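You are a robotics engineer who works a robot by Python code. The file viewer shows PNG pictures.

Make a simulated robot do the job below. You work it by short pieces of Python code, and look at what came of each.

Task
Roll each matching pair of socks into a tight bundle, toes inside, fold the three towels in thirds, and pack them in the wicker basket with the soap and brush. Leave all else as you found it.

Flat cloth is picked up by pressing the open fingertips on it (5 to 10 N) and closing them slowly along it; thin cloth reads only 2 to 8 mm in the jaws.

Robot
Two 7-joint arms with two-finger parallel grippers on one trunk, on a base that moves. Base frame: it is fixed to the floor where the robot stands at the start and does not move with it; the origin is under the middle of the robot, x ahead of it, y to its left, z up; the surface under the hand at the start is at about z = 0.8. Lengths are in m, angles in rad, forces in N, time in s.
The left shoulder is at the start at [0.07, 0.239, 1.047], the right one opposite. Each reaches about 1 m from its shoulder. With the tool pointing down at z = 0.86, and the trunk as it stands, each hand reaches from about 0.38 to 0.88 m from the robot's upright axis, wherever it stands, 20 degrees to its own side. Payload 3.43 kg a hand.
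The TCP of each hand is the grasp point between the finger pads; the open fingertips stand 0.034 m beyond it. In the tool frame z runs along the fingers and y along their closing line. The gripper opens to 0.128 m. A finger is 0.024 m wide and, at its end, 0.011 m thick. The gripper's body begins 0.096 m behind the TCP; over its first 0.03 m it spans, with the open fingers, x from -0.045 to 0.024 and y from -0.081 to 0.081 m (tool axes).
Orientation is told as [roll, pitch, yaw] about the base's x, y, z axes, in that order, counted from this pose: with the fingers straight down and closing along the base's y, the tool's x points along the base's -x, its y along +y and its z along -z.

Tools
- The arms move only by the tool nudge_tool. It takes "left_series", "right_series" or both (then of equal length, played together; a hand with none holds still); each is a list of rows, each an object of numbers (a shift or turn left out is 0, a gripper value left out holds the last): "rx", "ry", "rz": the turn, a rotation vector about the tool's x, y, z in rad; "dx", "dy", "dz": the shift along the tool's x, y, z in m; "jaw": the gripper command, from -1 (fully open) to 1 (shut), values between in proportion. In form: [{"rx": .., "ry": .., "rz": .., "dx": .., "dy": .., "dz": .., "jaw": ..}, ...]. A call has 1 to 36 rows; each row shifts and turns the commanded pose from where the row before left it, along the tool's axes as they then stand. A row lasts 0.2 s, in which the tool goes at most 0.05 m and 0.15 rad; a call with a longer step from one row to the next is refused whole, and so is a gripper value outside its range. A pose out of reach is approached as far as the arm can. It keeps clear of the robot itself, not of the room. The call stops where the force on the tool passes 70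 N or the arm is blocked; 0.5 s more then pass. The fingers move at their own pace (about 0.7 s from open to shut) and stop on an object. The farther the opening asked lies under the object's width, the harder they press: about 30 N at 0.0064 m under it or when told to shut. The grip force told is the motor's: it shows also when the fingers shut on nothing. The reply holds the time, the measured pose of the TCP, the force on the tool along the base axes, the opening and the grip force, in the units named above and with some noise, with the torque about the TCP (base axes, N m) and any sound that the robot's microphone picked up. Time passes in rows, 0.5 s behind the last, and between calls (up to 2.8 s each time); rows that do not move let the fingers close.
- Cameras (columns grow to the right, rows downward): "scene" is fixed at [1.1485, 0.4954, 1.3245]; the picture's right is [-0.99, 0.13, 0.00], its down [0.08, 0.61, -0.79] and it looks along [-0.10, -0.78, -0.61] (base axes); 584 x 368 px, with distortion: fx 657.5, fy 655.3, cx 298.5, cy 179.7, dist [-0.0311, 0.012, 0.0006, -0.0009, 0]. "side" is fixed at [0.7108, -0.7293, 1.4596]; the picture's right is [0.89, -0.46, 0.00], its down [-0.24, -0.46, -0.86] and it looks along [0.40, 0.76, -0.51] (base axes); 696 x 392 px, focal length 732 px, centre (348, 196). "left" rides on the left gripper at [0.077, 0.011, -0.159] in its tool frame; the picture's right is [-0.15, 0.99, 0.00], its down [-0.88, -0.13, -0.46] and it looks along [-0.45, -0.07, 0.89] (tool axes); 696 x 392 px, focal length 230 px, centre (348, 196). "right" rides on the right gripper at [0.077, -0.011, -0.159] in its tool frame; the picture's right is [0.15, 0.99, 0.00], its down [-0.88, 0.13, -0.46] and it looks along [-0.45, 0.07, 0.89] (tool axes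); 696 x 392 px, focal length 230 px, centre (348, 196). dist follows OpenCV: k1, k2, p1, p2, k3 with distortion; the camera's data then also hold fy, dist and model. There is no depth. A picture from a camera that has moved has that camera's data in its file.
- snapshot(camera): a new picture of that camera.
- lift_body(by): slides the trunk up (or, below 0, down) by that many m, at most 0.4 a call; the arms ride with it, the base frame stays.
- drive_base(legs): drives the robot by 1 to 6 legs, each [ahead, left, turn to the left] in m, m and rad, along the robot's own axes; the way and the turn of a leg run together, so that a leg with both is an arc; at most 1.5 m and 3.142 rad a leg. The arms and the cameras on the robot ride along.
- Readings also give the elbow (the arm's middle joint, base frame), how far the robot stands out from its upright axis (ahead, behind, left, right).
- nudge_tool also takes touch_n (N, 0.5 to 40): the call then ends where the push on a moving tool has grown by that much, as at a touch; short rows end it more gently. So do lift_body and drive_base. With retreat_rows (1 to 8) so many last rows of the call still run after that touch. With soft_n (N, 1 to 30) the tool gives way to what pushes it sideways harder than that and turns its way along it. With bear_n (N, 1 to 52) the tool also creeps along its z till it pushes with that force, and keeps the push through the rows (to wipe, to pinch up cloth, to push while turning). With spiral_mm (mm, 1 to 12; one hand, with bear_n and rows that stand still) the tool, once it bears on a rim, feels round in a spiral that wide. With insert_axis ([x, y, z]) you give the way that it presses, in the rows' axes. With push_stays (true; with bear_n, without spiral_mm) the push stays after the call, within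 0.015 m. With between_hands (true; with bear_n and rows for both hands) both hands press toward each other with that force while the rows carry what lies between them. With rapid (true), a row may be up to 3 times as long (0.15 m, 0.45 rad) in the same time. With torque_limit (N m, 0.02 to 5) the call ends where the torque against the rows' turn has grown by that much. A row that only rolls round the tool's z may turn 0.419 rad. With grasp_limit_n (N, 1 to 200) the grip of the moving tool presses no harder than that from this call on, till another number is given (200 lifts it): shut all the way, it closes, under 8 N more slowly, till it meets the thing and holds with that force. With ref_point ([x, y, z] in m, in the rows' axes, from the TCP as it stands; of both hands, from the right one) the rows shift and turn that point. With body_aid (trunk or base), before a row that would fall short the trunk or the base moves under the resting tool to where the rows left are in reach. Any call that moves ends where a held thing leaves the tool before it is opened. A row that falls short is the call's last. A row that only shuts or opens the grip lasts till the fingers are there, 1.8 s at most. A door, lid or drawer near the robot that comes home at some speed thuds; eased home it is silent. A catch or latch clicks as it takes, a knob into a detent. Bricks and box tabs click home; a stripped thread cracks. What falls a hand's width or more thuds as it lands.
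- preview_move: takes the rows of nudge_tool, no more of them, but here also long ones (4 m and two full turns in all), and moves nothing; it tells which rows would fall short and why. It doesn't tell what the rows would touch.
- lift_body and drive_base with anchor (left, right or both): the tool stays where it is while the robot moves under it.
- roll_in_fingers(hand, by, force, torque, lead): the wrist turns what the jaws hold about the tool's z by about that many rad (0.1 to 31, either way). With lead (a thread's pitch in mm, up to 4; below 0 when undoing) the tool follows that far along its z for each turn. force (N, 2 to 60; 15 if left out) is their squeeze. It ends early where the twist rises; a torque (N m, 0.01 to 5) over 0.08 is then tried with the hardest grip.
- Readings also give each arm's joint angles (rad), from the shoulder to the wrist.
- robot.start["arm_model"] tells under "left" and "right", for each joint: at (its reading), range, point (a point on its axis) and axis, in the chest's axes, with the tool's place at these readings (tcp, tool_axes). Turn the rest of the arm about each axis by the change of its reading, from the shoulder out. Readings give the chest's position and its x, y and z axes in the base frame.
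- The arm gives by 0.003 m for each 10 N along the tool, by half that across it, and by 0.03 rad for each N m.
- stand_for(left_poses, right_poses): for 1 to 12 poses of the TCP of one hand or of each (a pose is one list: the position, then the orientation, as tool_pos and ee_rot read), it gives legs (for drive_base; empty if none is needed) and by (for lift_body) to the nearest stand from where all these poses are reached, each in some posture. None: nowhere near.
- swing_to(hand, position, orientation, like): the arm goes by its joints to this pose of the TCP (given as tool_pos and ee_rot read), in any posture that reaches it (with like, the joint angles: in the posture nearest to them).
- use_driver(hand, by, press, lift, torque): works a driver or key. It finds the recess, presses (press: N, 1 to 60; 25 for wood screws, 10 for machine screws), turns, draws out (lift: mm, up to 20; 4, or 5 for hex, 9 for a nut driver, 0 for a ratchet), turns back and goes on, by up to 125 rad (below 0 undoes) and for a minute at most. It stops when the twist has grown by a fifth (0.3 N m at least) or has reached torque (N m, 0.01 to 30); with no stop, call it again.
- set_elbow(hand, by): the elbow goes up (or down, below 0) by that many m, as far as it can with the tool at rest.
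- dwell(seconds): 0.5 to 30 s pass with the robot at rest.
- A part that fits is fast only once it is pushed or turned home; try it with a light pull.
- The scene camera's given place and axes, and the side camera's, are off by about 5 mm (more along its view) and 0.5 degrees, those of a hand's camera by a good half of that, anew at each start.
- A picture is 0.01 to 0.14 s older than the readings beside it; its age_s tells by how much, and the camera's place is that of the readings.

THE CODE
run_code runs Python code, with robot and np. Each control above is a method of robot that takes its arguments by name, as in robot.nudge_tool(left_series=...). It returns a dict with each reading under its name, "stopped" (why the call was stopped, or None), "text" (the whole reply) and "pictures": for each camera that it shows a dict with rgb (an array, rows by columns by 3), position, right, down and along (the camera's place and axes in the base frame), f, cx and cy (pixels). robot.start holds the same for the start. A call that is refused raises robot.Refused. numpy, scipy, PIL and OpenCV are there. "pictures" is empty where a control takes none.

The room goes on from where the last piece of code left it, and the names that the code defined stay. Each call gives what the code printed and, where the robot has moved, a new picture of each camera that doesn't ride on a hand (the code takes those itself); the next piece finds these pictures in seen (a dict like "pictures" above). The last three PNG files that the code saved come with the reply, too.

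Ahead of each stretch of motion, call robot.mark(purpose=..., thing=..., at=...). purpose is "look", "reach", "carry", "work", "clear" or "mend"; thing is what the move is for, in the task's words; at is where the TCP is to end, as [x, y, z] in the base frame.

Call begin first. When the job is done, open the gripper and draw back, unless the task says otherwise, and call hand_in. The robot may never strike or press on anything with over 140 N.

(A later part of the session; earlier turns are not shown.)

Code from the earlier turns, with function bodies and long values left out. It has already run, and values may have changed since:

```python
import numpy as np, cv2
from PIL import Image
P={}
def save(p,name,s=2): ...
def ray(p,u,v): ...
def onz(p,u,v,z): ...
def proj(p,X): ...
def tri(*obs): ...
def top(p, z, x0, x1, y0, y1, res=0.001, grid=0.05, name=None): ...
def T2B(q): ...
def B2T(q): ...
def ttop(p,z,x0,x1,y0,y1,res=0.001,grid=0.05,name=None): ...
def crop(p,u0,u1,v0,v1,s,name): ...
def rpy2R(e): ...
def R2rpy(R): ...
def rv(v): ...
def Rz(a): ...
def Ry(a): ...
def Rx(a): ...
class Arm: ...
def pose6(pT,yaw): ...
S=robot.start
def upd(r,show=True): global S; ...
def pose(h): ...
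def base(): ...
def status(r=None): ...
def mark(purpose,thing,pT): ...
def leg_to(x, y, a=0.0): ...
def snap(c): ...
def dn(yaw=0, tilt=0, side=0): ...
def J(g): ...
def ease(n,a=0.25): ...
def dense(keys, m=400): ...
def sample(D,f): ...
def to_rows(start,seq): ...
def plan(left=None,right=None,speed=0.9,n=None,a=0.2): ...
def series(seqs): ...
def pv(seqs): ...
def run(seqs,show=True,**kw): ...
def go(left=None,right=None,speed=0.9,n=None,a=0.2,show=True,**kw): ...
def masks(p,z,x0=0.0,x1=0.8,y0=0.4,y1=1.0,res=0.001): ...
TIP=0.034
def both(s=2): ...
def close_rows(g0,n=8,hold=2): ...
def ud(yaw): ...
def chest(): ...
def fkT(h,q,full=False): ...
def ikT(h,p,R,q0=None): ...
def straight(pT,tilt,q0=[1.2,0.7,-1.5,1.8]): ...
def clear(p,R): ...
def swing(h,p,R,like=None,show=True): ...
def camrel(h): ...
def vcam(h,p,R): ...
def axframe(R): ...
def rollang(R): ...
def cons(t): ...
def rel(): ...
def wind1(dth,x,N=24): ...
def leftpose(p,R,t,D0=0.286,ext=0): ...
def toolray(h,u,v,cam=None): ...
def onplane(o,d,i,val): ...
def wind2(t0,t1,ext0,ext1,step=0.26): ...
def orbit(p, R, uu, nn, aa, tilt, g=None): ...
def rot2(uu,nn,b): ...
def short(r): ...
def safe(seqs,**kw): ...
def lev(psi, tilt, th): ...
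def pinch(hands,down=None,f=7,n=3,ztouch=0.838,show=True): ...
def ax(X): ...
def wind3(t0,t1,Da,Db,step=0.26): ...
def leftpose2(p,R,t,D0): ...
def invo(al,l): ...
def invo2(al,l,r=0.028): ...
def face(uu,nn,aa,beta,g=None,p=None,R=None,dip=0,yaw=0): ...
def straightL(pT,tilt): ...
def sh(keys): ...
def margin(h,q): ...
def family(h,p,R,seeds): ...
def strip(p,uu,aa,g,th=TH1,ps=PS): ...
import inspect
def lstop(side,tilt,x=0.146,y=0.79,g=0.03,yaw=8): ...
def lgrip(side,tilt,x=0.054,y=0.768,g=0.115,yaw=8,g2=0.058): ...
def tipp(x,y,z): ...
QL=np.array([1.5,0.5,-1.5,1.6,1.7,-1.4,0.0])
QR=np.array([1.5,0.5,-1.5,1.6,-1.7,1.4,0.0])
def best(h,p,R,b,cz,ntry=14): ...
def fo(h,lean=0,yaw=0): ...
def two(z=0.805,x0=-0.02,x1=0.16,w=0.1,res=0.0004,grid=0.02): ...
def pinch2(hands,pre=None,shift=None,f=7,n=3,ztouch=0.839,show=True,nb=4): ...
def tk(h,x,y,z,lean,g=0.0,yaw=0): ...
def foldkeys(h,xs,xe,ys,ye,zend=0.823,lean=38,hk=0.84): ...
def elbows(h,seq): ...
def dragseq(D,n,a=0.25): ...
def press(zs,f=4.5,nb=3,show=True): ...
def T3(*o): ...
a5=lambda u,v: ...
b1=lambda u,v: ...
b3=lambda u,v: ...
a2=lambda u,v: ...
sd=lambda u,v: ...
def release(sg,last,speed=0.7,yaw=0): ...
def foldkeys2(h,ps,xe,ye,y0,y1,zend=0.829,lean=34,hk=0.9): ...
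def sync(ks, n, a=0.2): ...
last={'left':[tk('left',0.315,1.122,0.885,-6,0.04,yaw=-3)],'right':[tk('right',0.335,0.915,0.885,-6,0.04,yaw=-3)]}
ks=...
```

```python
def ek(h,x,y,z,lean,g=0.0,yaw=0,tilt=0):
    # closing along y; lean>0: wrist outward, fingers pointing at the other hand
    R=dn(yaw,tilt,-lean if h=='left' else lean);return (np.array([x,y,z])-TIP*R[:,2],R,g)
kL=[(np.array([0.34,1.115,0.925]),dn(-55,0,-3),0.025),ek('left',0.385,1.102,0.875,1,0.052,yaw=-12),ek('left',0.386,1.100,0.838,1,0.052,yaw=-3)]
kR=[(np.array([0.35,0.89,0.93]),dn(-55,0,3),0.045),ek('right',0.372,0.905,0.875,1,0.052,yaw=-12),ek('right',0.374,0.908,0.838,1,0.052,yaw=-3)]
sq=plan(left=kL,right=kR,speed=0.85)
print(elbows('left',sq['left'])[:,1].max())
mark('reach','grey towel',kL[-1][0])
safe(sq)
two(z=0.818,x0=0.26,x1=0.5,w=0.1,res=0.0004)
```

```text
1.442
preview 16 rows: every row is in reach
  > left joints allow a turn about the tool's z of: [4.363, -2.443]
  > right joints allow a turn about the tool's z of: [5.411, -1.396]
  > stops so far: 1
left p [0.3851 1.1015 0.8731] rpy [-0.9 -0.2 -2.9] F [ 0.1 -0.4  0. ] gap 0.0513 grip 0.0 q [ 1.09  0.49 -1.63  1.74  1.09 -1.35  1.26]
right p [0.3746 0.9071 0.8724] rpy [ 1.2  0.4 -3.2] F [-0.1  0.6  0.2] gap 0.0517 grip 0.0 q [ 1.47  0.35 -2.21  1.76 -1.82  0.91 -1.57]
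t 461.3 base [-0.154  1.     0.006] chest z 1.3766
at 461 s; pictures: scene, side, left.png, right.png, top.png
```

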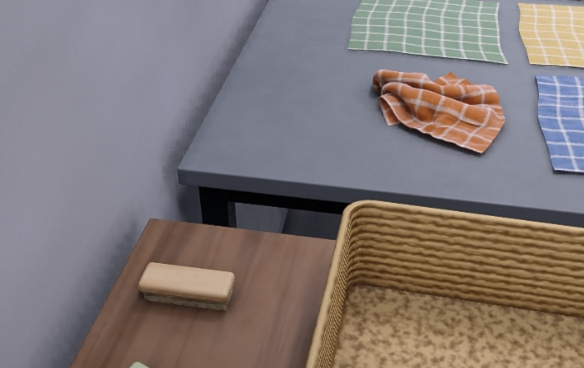

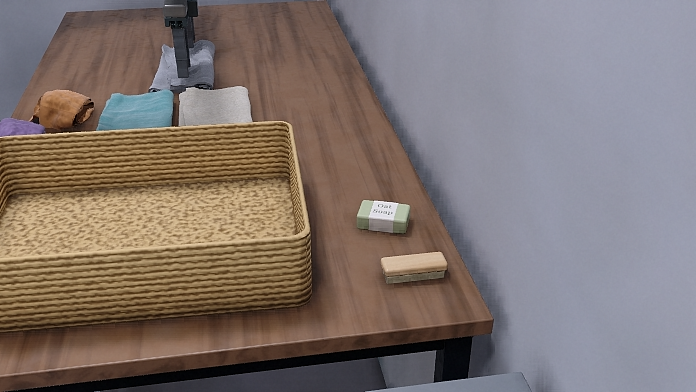

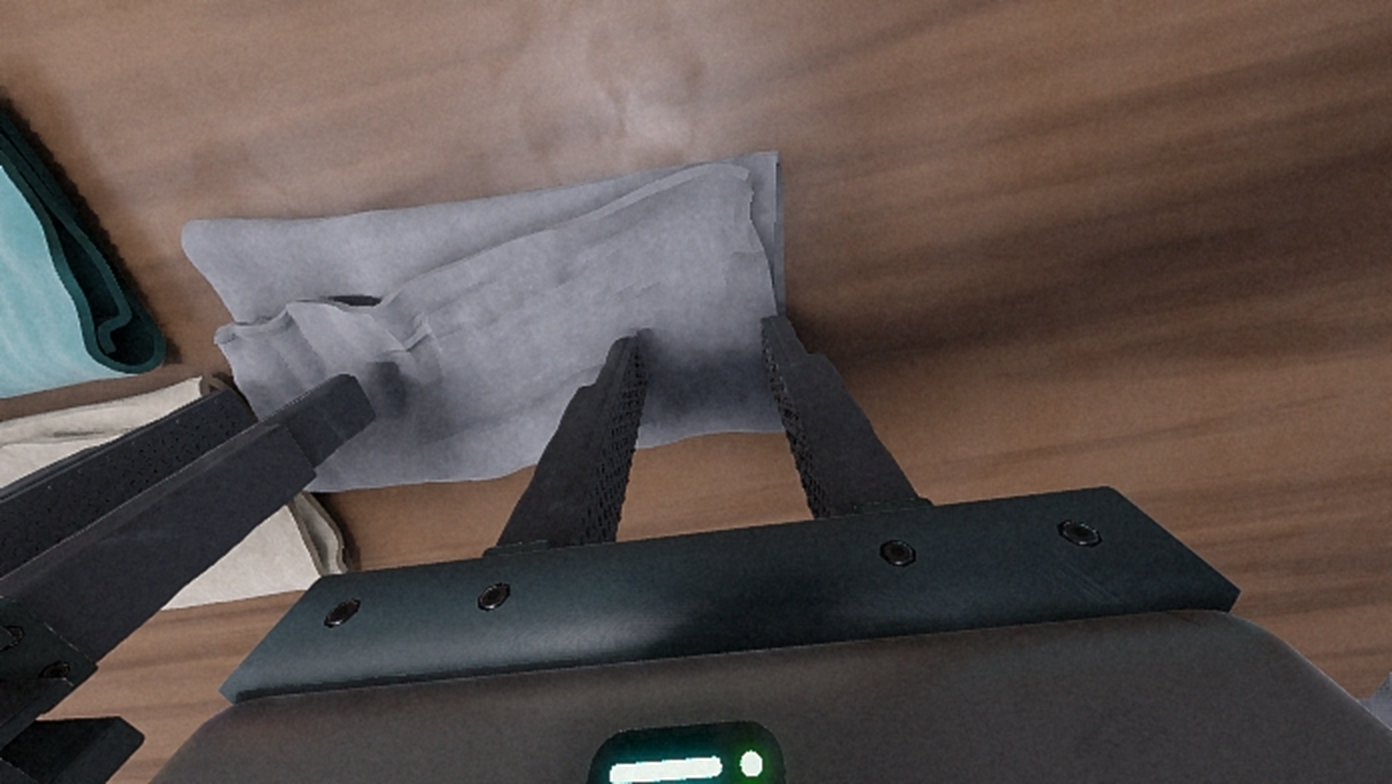

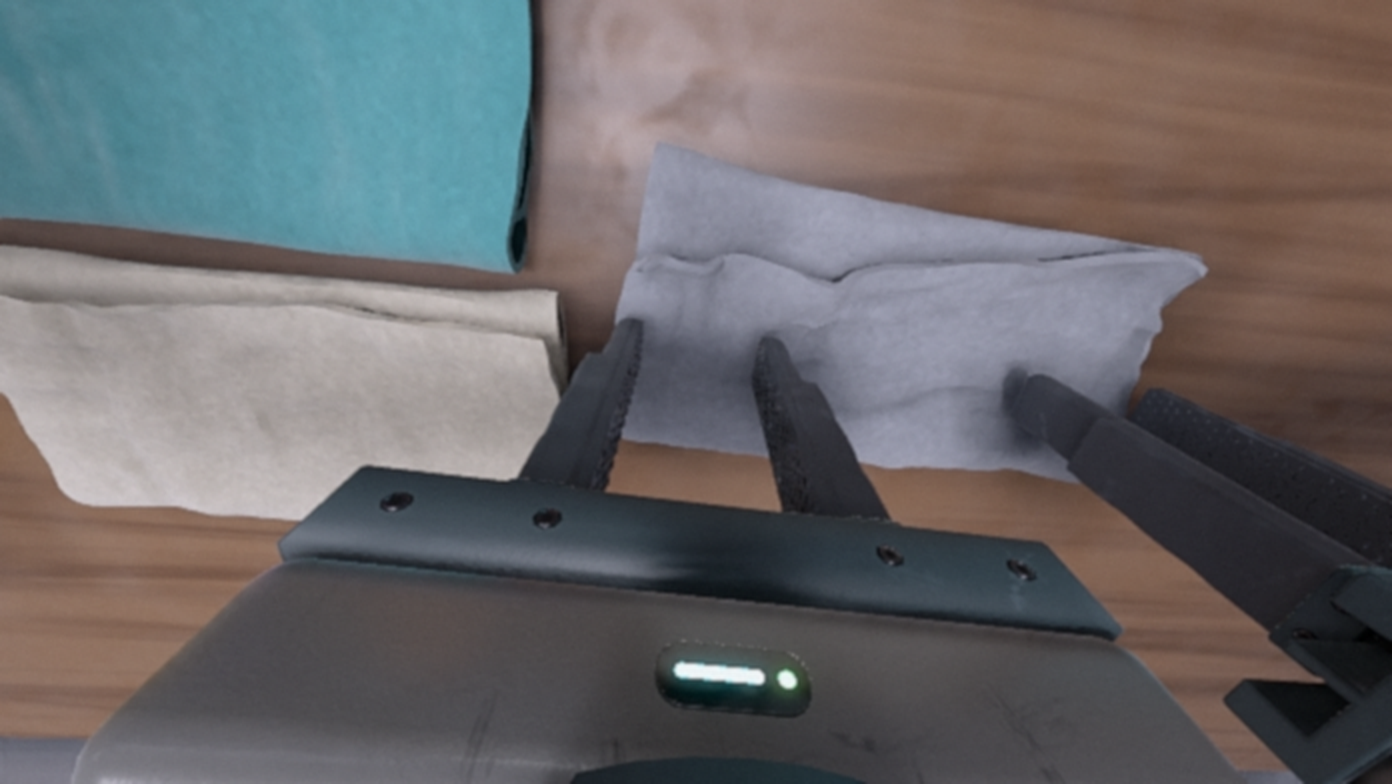

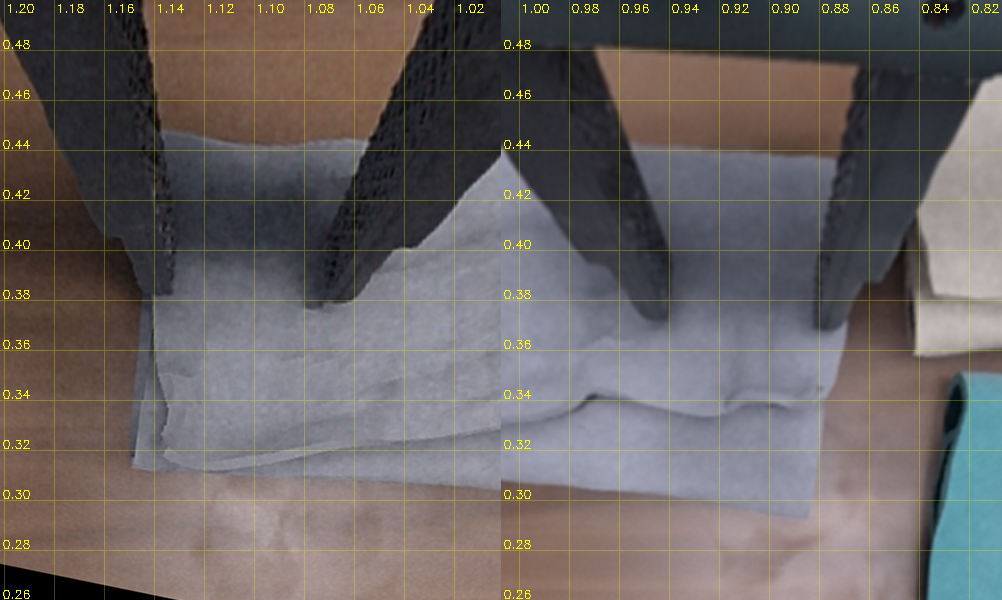

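```python
def pinchY(pre,zt=0.8455,f=8,gend=0.012,lean1=9,n=4):
    ser={}
    for h in('left','right'):
        p,R=pose(h);d=R.T@np.r_[pre[h],zt-p[2]]
        ser[h+'_series']=[dict(dx=d[0]*u,dy=d[1]*u,dz=d[2]*w) for u,w in((0.7,0.4),(0.3,0.4),(0,0.2))]+[dict(dz=0.0)]*4
    upd(robot.nudge_tool(**ser,bear_n=f),True)
    seq={}
    for h in('left','right'):
        p,R=pose(h);t=p+TIP*R[:,2];g=S[h+'_finger_gap'];s=-1 if h=='left' else 1;seq[h]=[]
        for i in range(1,n+2):
            w=min(1,i/n);Ri=R@Rx(np.radians(-s*(lean1-1)*w**1.5))
            ti=t+s*R[:,1]*np.array([1,1,0])*(g-gend)/2*w
            seq[h].append((ti-TIP*Ri[:,2],Ri,g+(gend-g)*w if i<n else 0.0))
    return seq
mark('work','grey towel',[0.385,1.085,0.846])
sq=pinchY({'left':[0,0.0],'right':[0,0.005]})
print([np.degrees(R2rpy(sq[h][-1][1])).round(1) for h in sq],[sq[h][-1][0].round(3) for h in sq])
pv(sq)
```

```text
> left joints allow a turn about the tool's z of: [4.363, -2.793]
  > right joints allow a turn about the tool's z of: [5.411, -1.396]
  > stops so far: 1
left p [0.3853 1.1014 0.8432] rpy [-0.8 -0.4 -3. ] F [-1.   1.6  9.4] gap 0.0513 grip 0.0 q [ 1.05  0.47 -1.64  1.67  1.06 -1.31  1.23]
right p [0.3745 0.9117 0.8438] rpy [ 1.   0.2 -3.1] F [-1.1 -0.6 10. ] gap 0.0517 grip 0.6 q [ 1.42  0.32 -2.22  1.69 -1.85  0.89 -1.58]
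t 463.0 base [-0.154  1.001  0.006] chest z 1.3766
[array([-8.8, -0.4, -3. ]), array([ 9. ,  0.2, -3.1])] [array([0.385, 1.087, 0.843]), array([0.375, 0.927, 0.843])]
preview 5 rows: every row is in reach
at 463 s; pictures: scene, side
```

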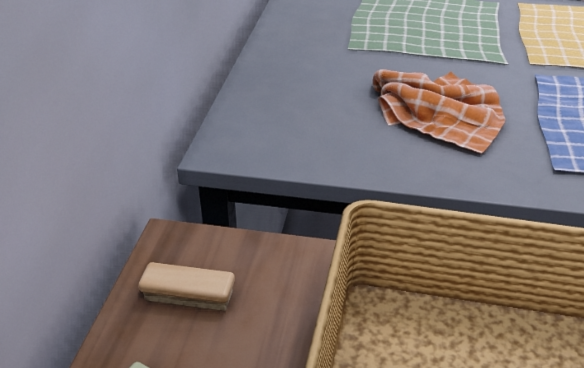

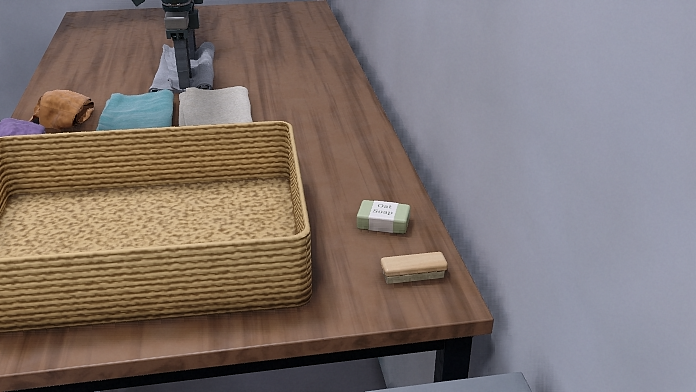

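```python
run(sq,bear_n=8)
both()
```

```text
> left joints allow a turn about the tool's z of: [4.363, -2.793]
  > right joints allow a turn about the tool's z of: [5.585, -1.571]
  > stops so far: 1
left p [0.3855 1.0874 0.8436] rpy [-8.6 -0.2 -3.1] F [-0.5  2.5  7.3] gap 0.0125 grip 28.4 q [ 1.01  0.51 -1.59  1.68  1.1  -1.2   1.16]
right p [0.3759 0.9262 0.8449] rpy [ 8.7  0.  -3.1] F [-0.2 -2.1  8.4] gap 0.0128 grip 30.3 q [ 1.39  0.38 -2.18  1.71 -1.88  0.79 -1.6 ]
t 465.1 base [-0.154  1.     0.006] chest z 1.3767
at 465 s; pictures: scene, side, left.png, right.png
```

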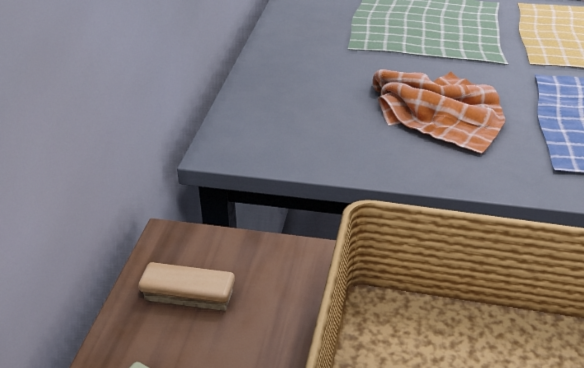

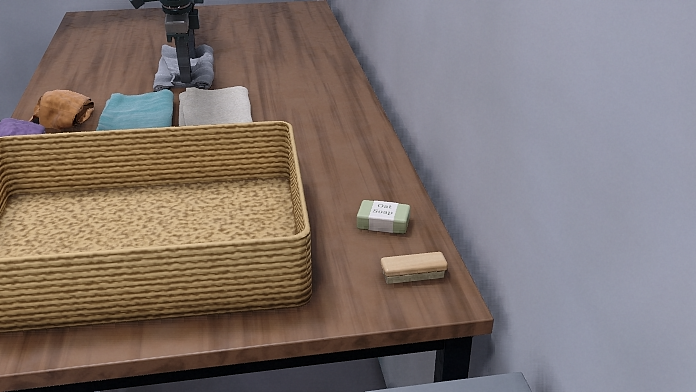

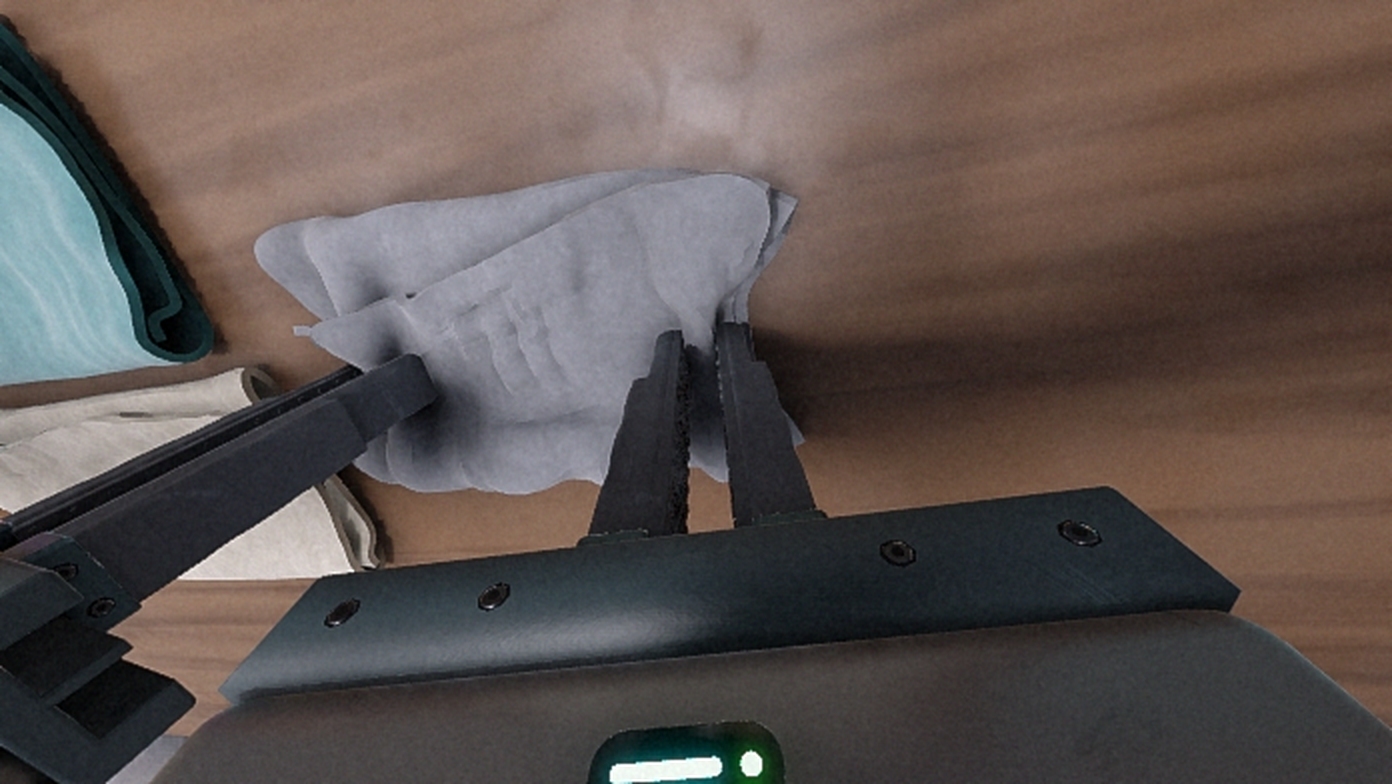

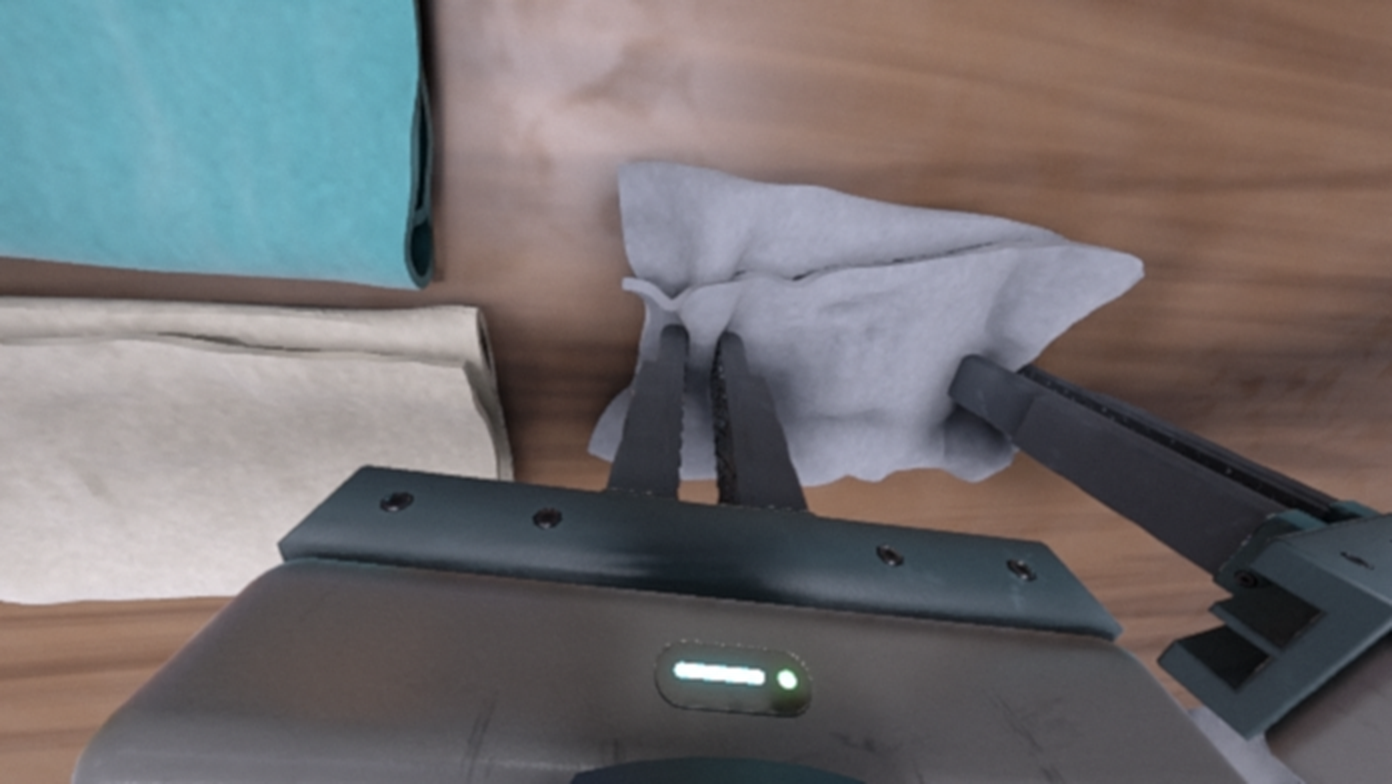

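```python
kL=[ek('left',0.388,1.074,0.86,14,yaw=-2),ek('left',0.41,1.03,1.0,19)]
kR=[ek('right',0.381,0.934,0.86,14,yaw=-2),ek('right',0.41,0.895,1.0,19)]
mark('carry','grey towel',[0.33,0.33,0.85])
safe(plan(left=kL,right=kR,speed=0.6))
both()
```

```text
preview 9 rows: every row is in reach
  > left joints allow a turn about the tool's z of: [4.189, -1.745]
  > right joints allow a turn about the tool's z of: [5.236, -0.873]
  > stops so far: 1
left p [0.4097 1.0409 1.0301] rpy [-19.3   0.3   0.3] F [-1.  -0.2 -1.3] gap 0.0121 grip 27.4 q [ 1.2   0.54 -1.4   1.86  1.36 -1.31  1.28]
right p [0.4093 0.8834 1.0289] rpy [19.2  0.2 -0.1] F [-0.3  0.2  0.8] gap 0.0121 grip 30.4 q [ 1.66  0.65 -2.04  1.9  -1.51  0.84 -1.96]
t 468.2 base [-0.154  1.     0.006] chest z 1.377
at 468 s; pictures: scene, side, left.png, right.png
```

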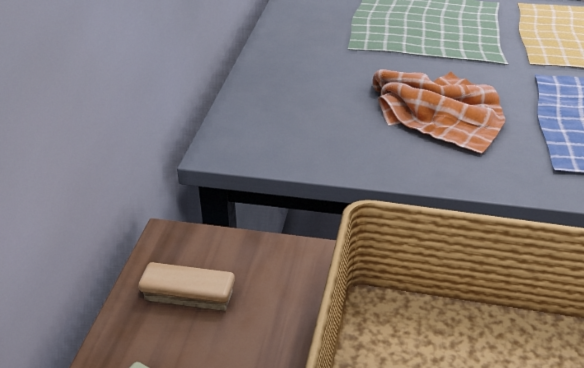

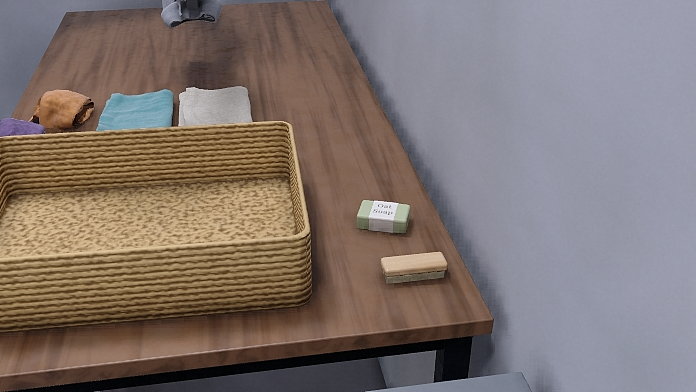

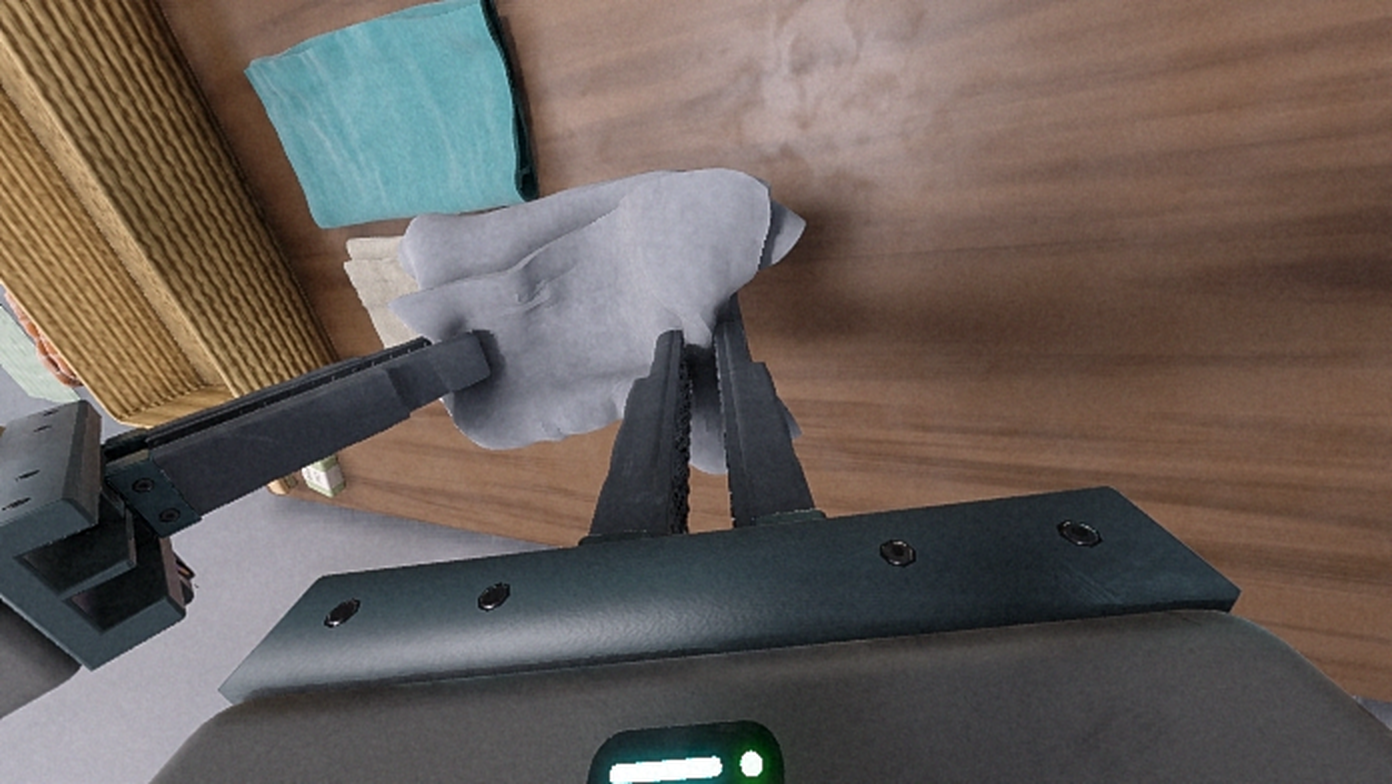

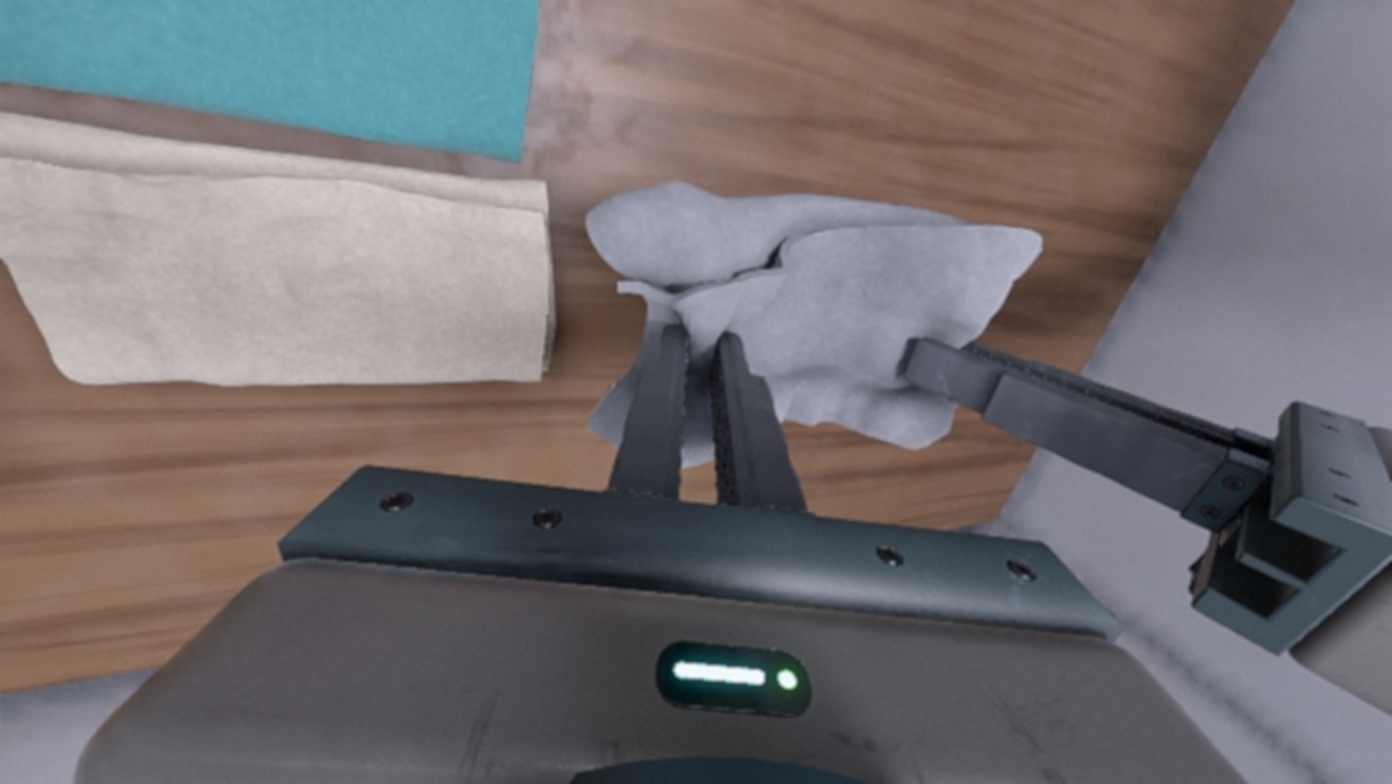

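```python
QLs,QRs=QL.copy(),QR.copy()
QL=np.array([1.2,0.5,-1.6,1.6,1.3,-1.3,1.2]);QR=np.array([1.4,0.4,-2.0,1.6,-1.7,1.0,-1.7])
T=[('left',0.44,0.795,0.81,1),('right',0.44,0.60,0.81,1),('right',0.44,0.62,0.81,9),('left',0.275,0.79,0.81,1),('right',0.275,0.61,0.81,9),('left',0.33,0.36,0.82,1),('left',0.33,0.34,0.82,9),('right',0.33,0.165,0.82,1),('left',0.33,0.335,1.0,19)]
for b in([-0.25,0.48,0],[-0.2,0.48,0],[-0.2,0.45,0],[-0.16,0.47,0]):
  for cz in(1.377,1.28):
    print(b,cz,[float(round(best(h,*ek(h,x,y,z,l)[:2],b,cz,8)[0],2)) for h,x,y,z,l in T])
```

```text
[-0.25, 0.48, 0] 1.377 [0.86, -1.0, -1.0, 0.79, 0.45, 0.34, 0.38, 0.66, 0.54]
[-0.25, 0.48, 0] 1.28 [0.71, 0.19, 0.24, 0.63, 0.48, 0.39, 0.43, 0.69, 0.55]
[-0.2, 0.48, 0] 1.377 [0.87, 0.22, 0.27, 0.64, 0.48, 0.39, 0.43, 0.79, 0.56]
[-0.2, 0.48, 0] 1.28 [0.73, 0.31, 0.34, 0.47, 0.5, 0.42, 0.46, 0.63, 0.57]
[-0.2, 0.45, 0] 1.377 [0.88, 0.11, 0.17, 0.66, 0.39, 0.46, 0.5, 0.78, 0.63]
[-0.2, 0.45, 0] 1.28 [0.8, 0.22, 0.26, 0.49, 0.43, 0.49, 0.53, 0.62, 0.64]
[-0.16, 0.47, 0] 1.377 [0.88, 0.27, 0.32, 0.54, 0.45, 0.44, 0.48, 0.66, 0.6]
[-0.16, 0.47, 0] 1.28 [0.79, 0.34, 0.38, 0.36, 0.48, 0.46, 0.5, 0.5, 0.6]
at 468 s; pictures: none, as the robot has not moved
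```

```python
upd(robot.drive_base(legs=[leg_to(-0.18,0.48,0)]))
both()
a_=ttop(P['left'],0.92,-0.0,0.66,0.0,0.6,res=0.001,grid=0.05)
b_=ttop(P['right'],0.92,-0.0,0.66,0.0,0.6,res=0.001,grid=0.05)
Image.fromarray(np.hstack([a_,b_])).save('top.png')
```

```text
> stops so far: 1
left p [0.3816 0.5113 1.0298] rpy [-19.3   0.2  -0.1] F [-1.4 -0.1 -1.1] gap 0.0121 grip 27.9 q [ 1.2   0.54 -1.4   1.86  1.36 -1.31  1.27]
right p [0.3804 0.3536 1.0289] rpy [19.2  0.2 -0.4] F [0.1 0.3 0.9] gap 0.0121 grip 30.5 q [ 1.66  0.65 -2.04  1.9  -1.51  0.84 -1.96]
t 471.8 base [-0.182  0.475 -0.004] chest z 1.377
at 472 s; pictures: scene, side, left.png, right.png, top.png
```

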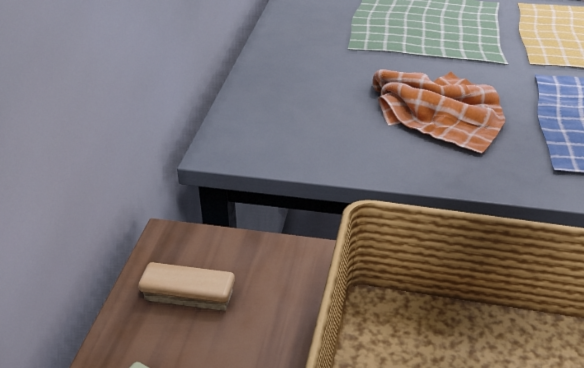

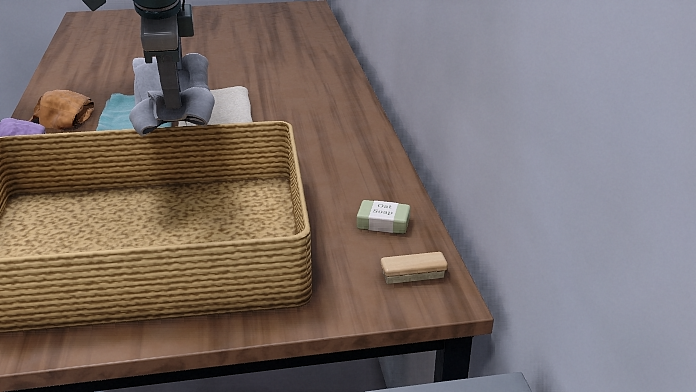

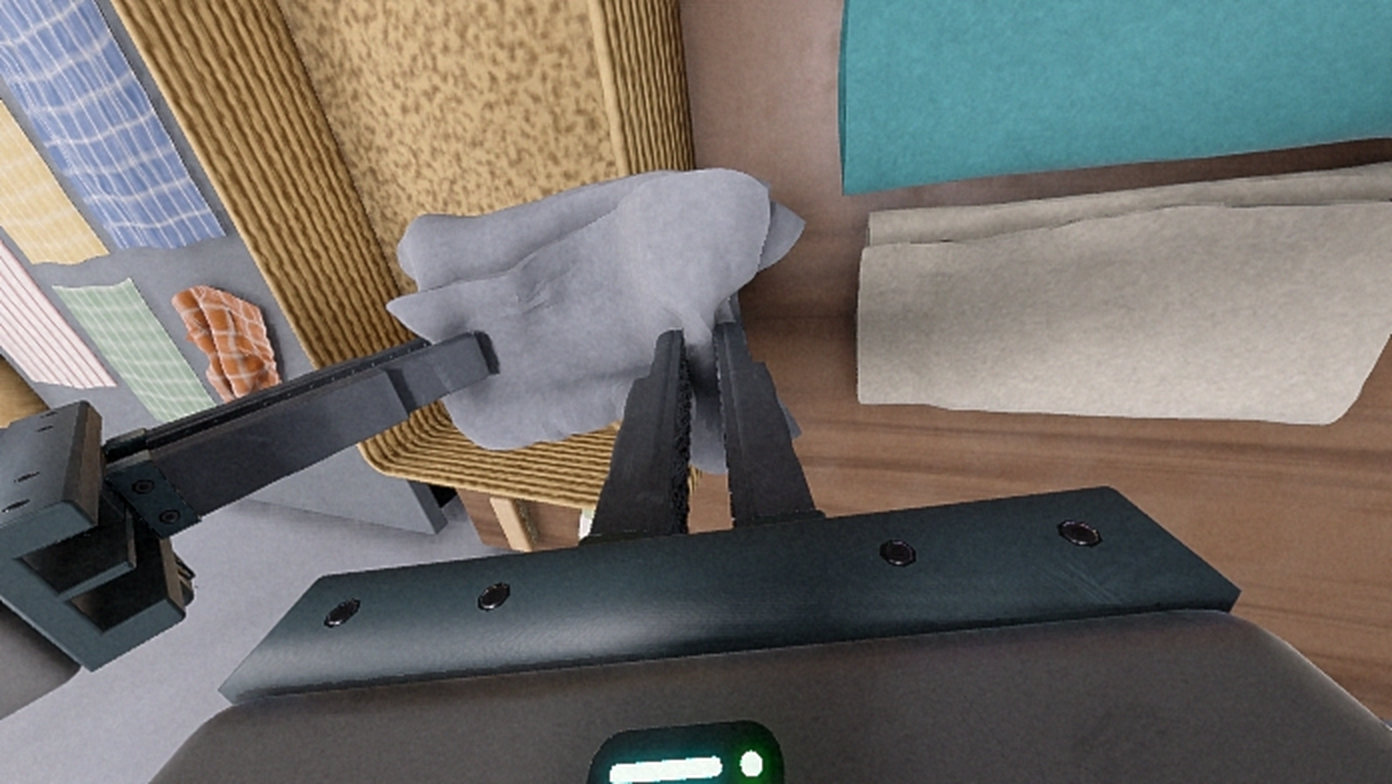

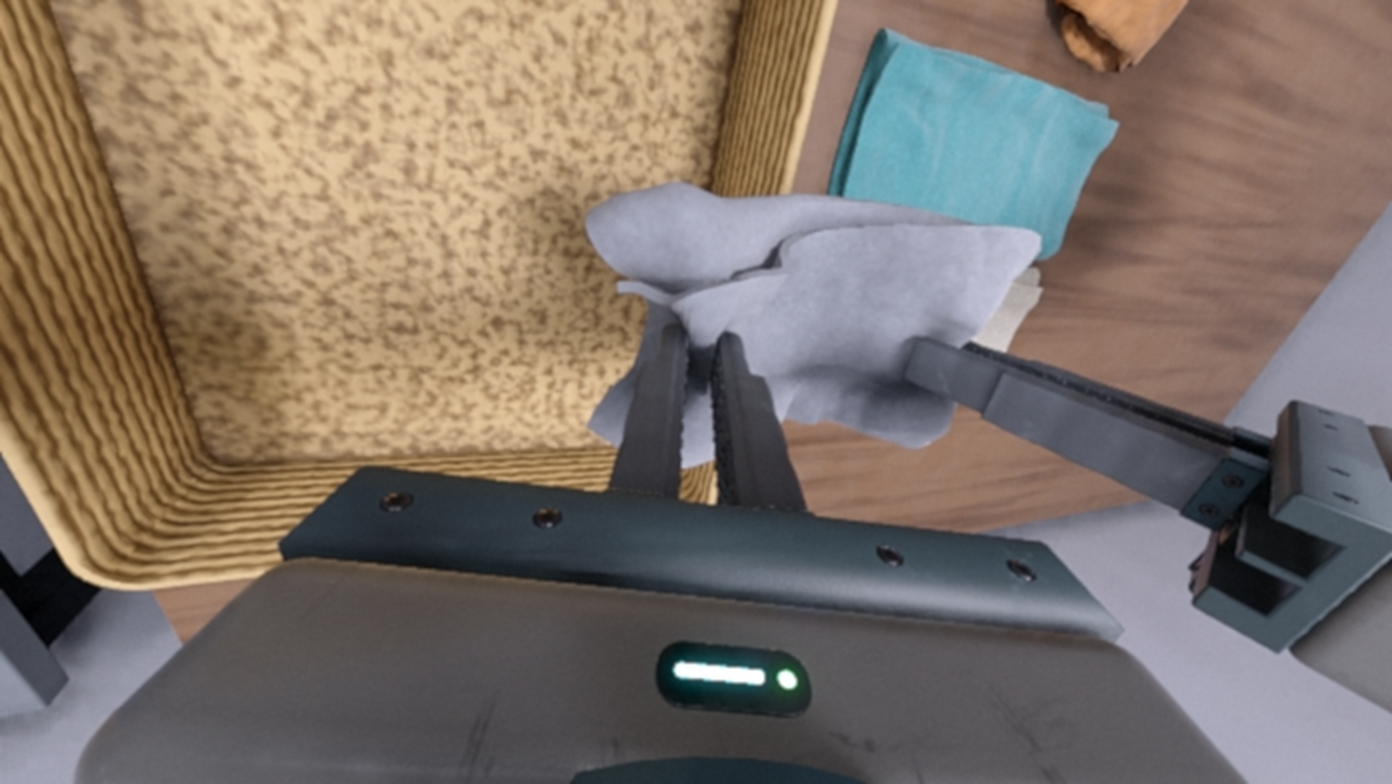

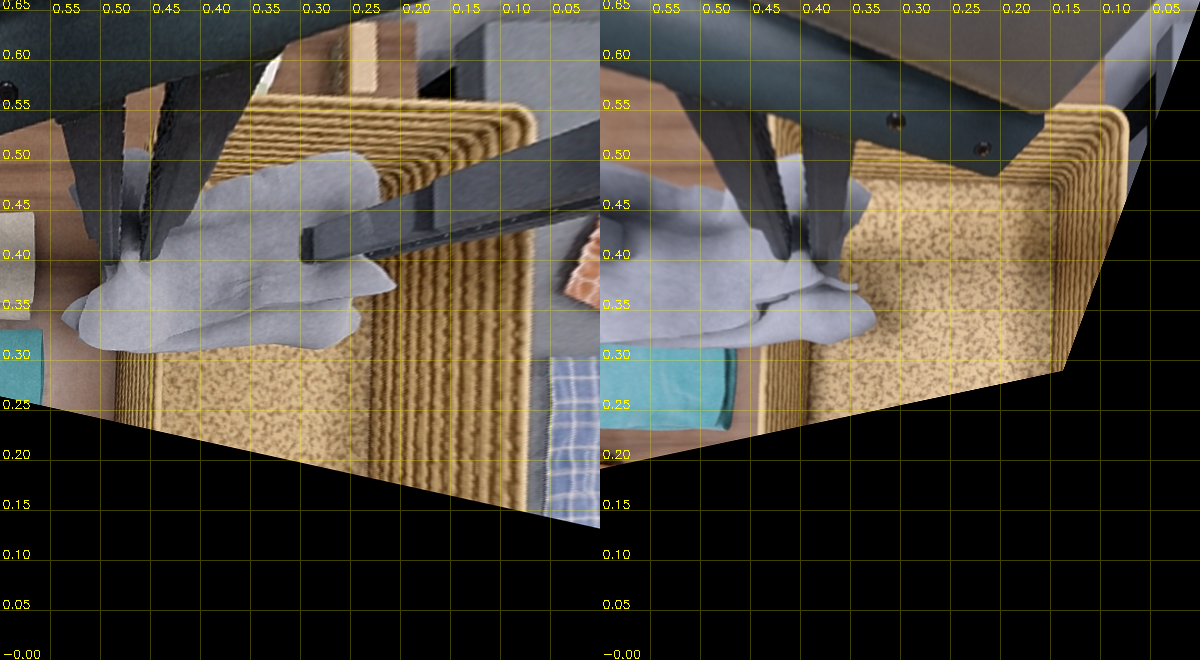

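```python
def landkeys(xc,yc,zf,sep=0.152,dxr=0.0):
    K={}
    for h,s in(('left',1),('right',-1)):
        x=xc+(dxr if h=='right' else 0)
        K[h]=[ek(h,x+0.01,yc+0.03+s*0.068,0.99,18),ek(h,x,yc+s*0.071,0.92,15),ek(h,x,yc+s*(sep/2),zf+0.045,11),ek(h,x,yc+s*(sep/2+0.002),zf+0.018,9)]
    return K
K=landkeys(0.318,0.259,0.808,dxr=0.006)
sq=plan(**K,speed=0.6)
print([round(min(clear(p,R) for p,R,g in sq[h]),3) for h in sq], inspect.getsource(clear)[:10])
mark('carry','grey towel',K['left'][-1][0])
safe(sq)
both()
```

```text
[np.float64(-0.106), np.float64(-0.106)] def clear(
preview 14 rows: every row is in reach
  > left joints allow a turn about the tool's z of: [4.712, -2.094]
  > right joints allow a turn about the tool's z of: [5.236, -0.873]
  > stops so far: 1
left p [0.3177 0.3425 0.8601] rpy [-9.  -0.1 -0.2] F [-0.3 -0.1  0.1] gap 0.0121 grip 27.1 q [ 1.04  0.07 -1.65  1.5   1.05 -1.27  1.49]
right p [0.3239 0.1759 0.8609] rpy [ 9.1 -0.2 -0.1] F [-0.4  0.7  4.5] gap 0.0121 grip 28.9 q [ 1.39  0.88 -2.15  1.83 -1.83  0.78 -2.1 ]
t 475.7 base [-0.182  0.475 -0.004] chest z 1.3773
at 476 s; pictures: scene, side, left.png, right.png
```

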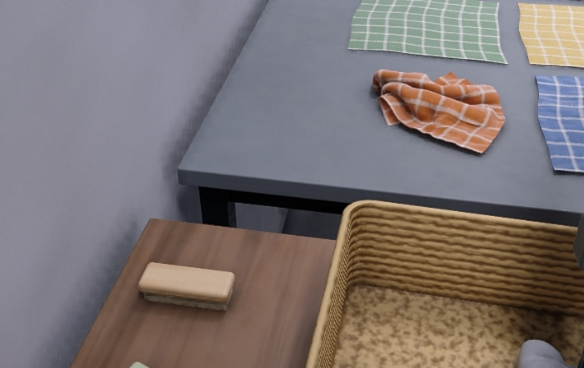

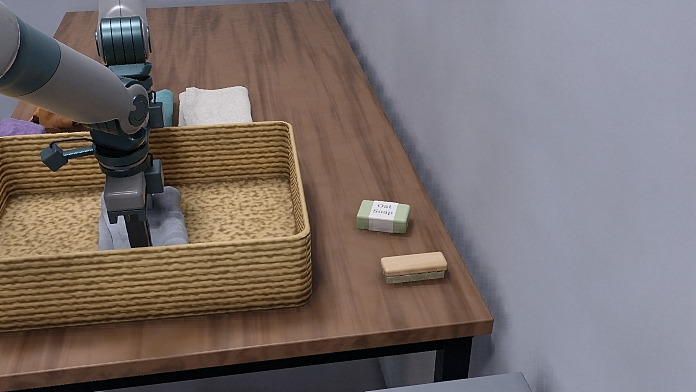

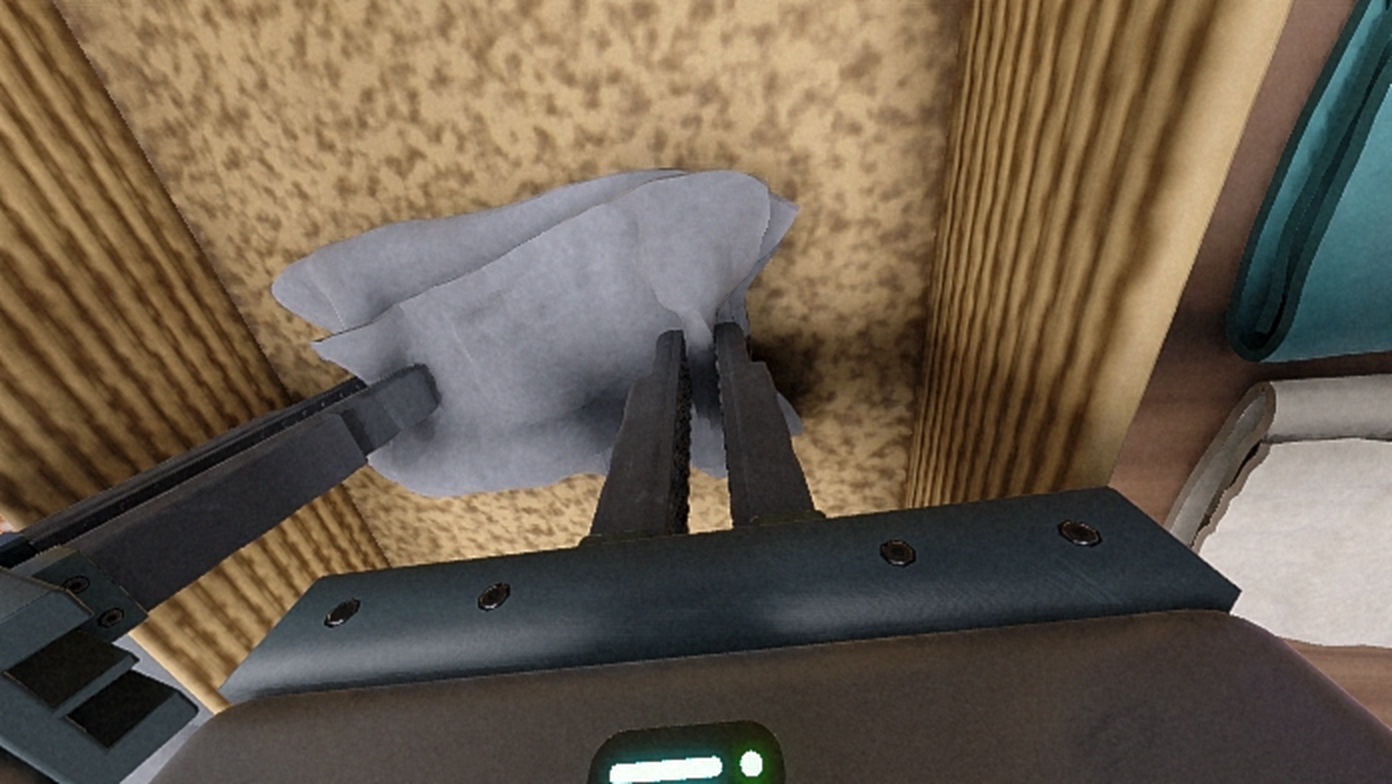

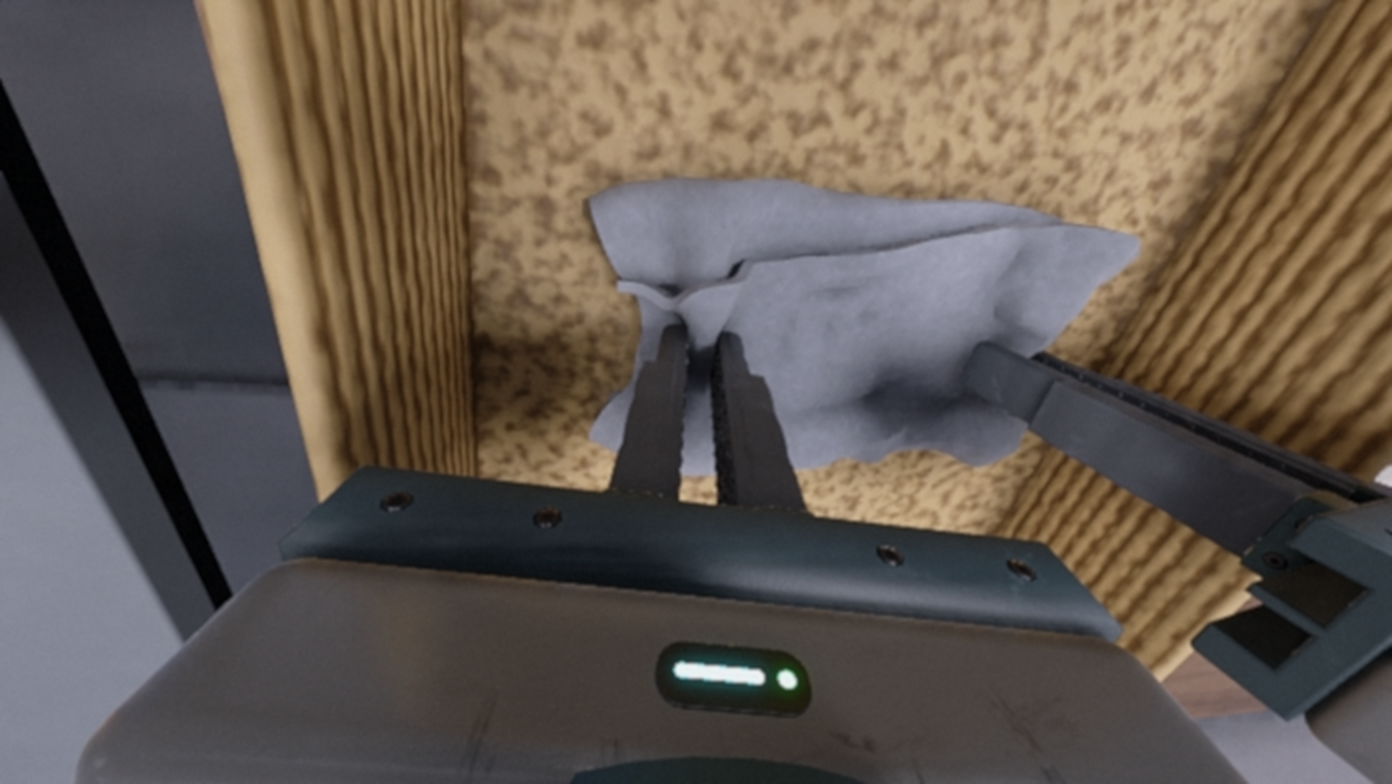

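```python
def unpinchY(g1=0.056,lean1=1,n=4):
    seq={}
    for h in('left','right'):
        p,R=pose(h);t=p+TIP*R[:,2];g=S[h+'_finger_gap'];s=-1 if h=='left' else 1;seq[h]=[];l0=np.degrees(np.arcsin(abs(R[1,2])))
        for i in range(1,n+1):
            w=i/n;Ri=R@Rx(np.radians(s*(l0-lean1)*w**0.7))
            ti=t-s*R[:,1]*np.array([1,1,0])*(g1-g)/2*w
            seq[h].append((ti-TIP*Ri[:,2],Ri,g+(g1-g)*w))
    return seq
mark('clear','grey towel',[0.33,0.38,1.0])
sq=unpinchY();print([np.degrees(R2rpy(sq[h][-1][1])).round(1) for h in sq],[sq[h][-1][0].round(3) for h in sq])
run(sq,bear_n=2.5)
K={h:[(pose(h)[0]+[0,0,0.04],pose(h)[1],0.056),ek(h,0.33,0.30+s*0.1,0.965,2,0.054)] for h,s in(('left',1),('right',-1))}
safe(plan(**K,speed=0.7))
two(z=0.825,x0=0.2,x1=0.44,w=0.15,res=0.0005)
```

```text
[array([-1. , -0.1, -0.2]), array([ 1. , -0.2, -0.1])] [array([0.318, 0.359, 0.861]), array([0.324, 0.159, 0.861])]
  > left joints allow a turn about the tool's z of: [4.538, -2.094]
  > right joints allow a turn about the tool's z of: [5.236, -1.047]
  > stops so far: 1
left p [0.3183 0.3602 0.8601] rpy [-1.3  0.   0.1] F [ 0.4  0.1 -0.1] gap 0.0557 grip 0.0 q [ 1.07  0.04 -1.68  1.48  1.07 -1.39  1.51]
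right p [0.3243 0.1588 0.861 ] rpy [ 1.1  0.  -0.1] F [-0.   0.4  0.3] gap 0.0561 grip 0.0 q [ 1.42  0.84 -2.18  1.84 -1.92  0.9  -1.99]
t 477.2 base [-0.182  0.475 -0.004] chest z 1.3773
preview 6 rows: every row is in reach
  > left joints allow a turn about the tool's z of: [4.538, -1.571]
  > right joints allow a turn about the tool's z of: [5.061, -1.047]
  > stops so far: 1
left p [0.33   0.4005 0.9994] rpy [-2.  -0.2  0.1] F [ 0.  -0.4  0. ] gap 0.0557 grip 0.1 q [ 1.24  0.16 -1.54  1.75  1.24 -1.57  1.58]
right p [0.3298 0.1993 0.9985] rpy [ 1.6  0.  -0.2] F [-0.3  0.4  0.3] gap 0.053 grip 0.1 q [ 1.66  0.87 -2.11  2.05 -1.74  1.1  -1.94]
t 478.8 base [-0.182  0.475 -0.004] chest z 1.3748
at 479 s; pictures: scene, side, left.png, right.png, top.png
```

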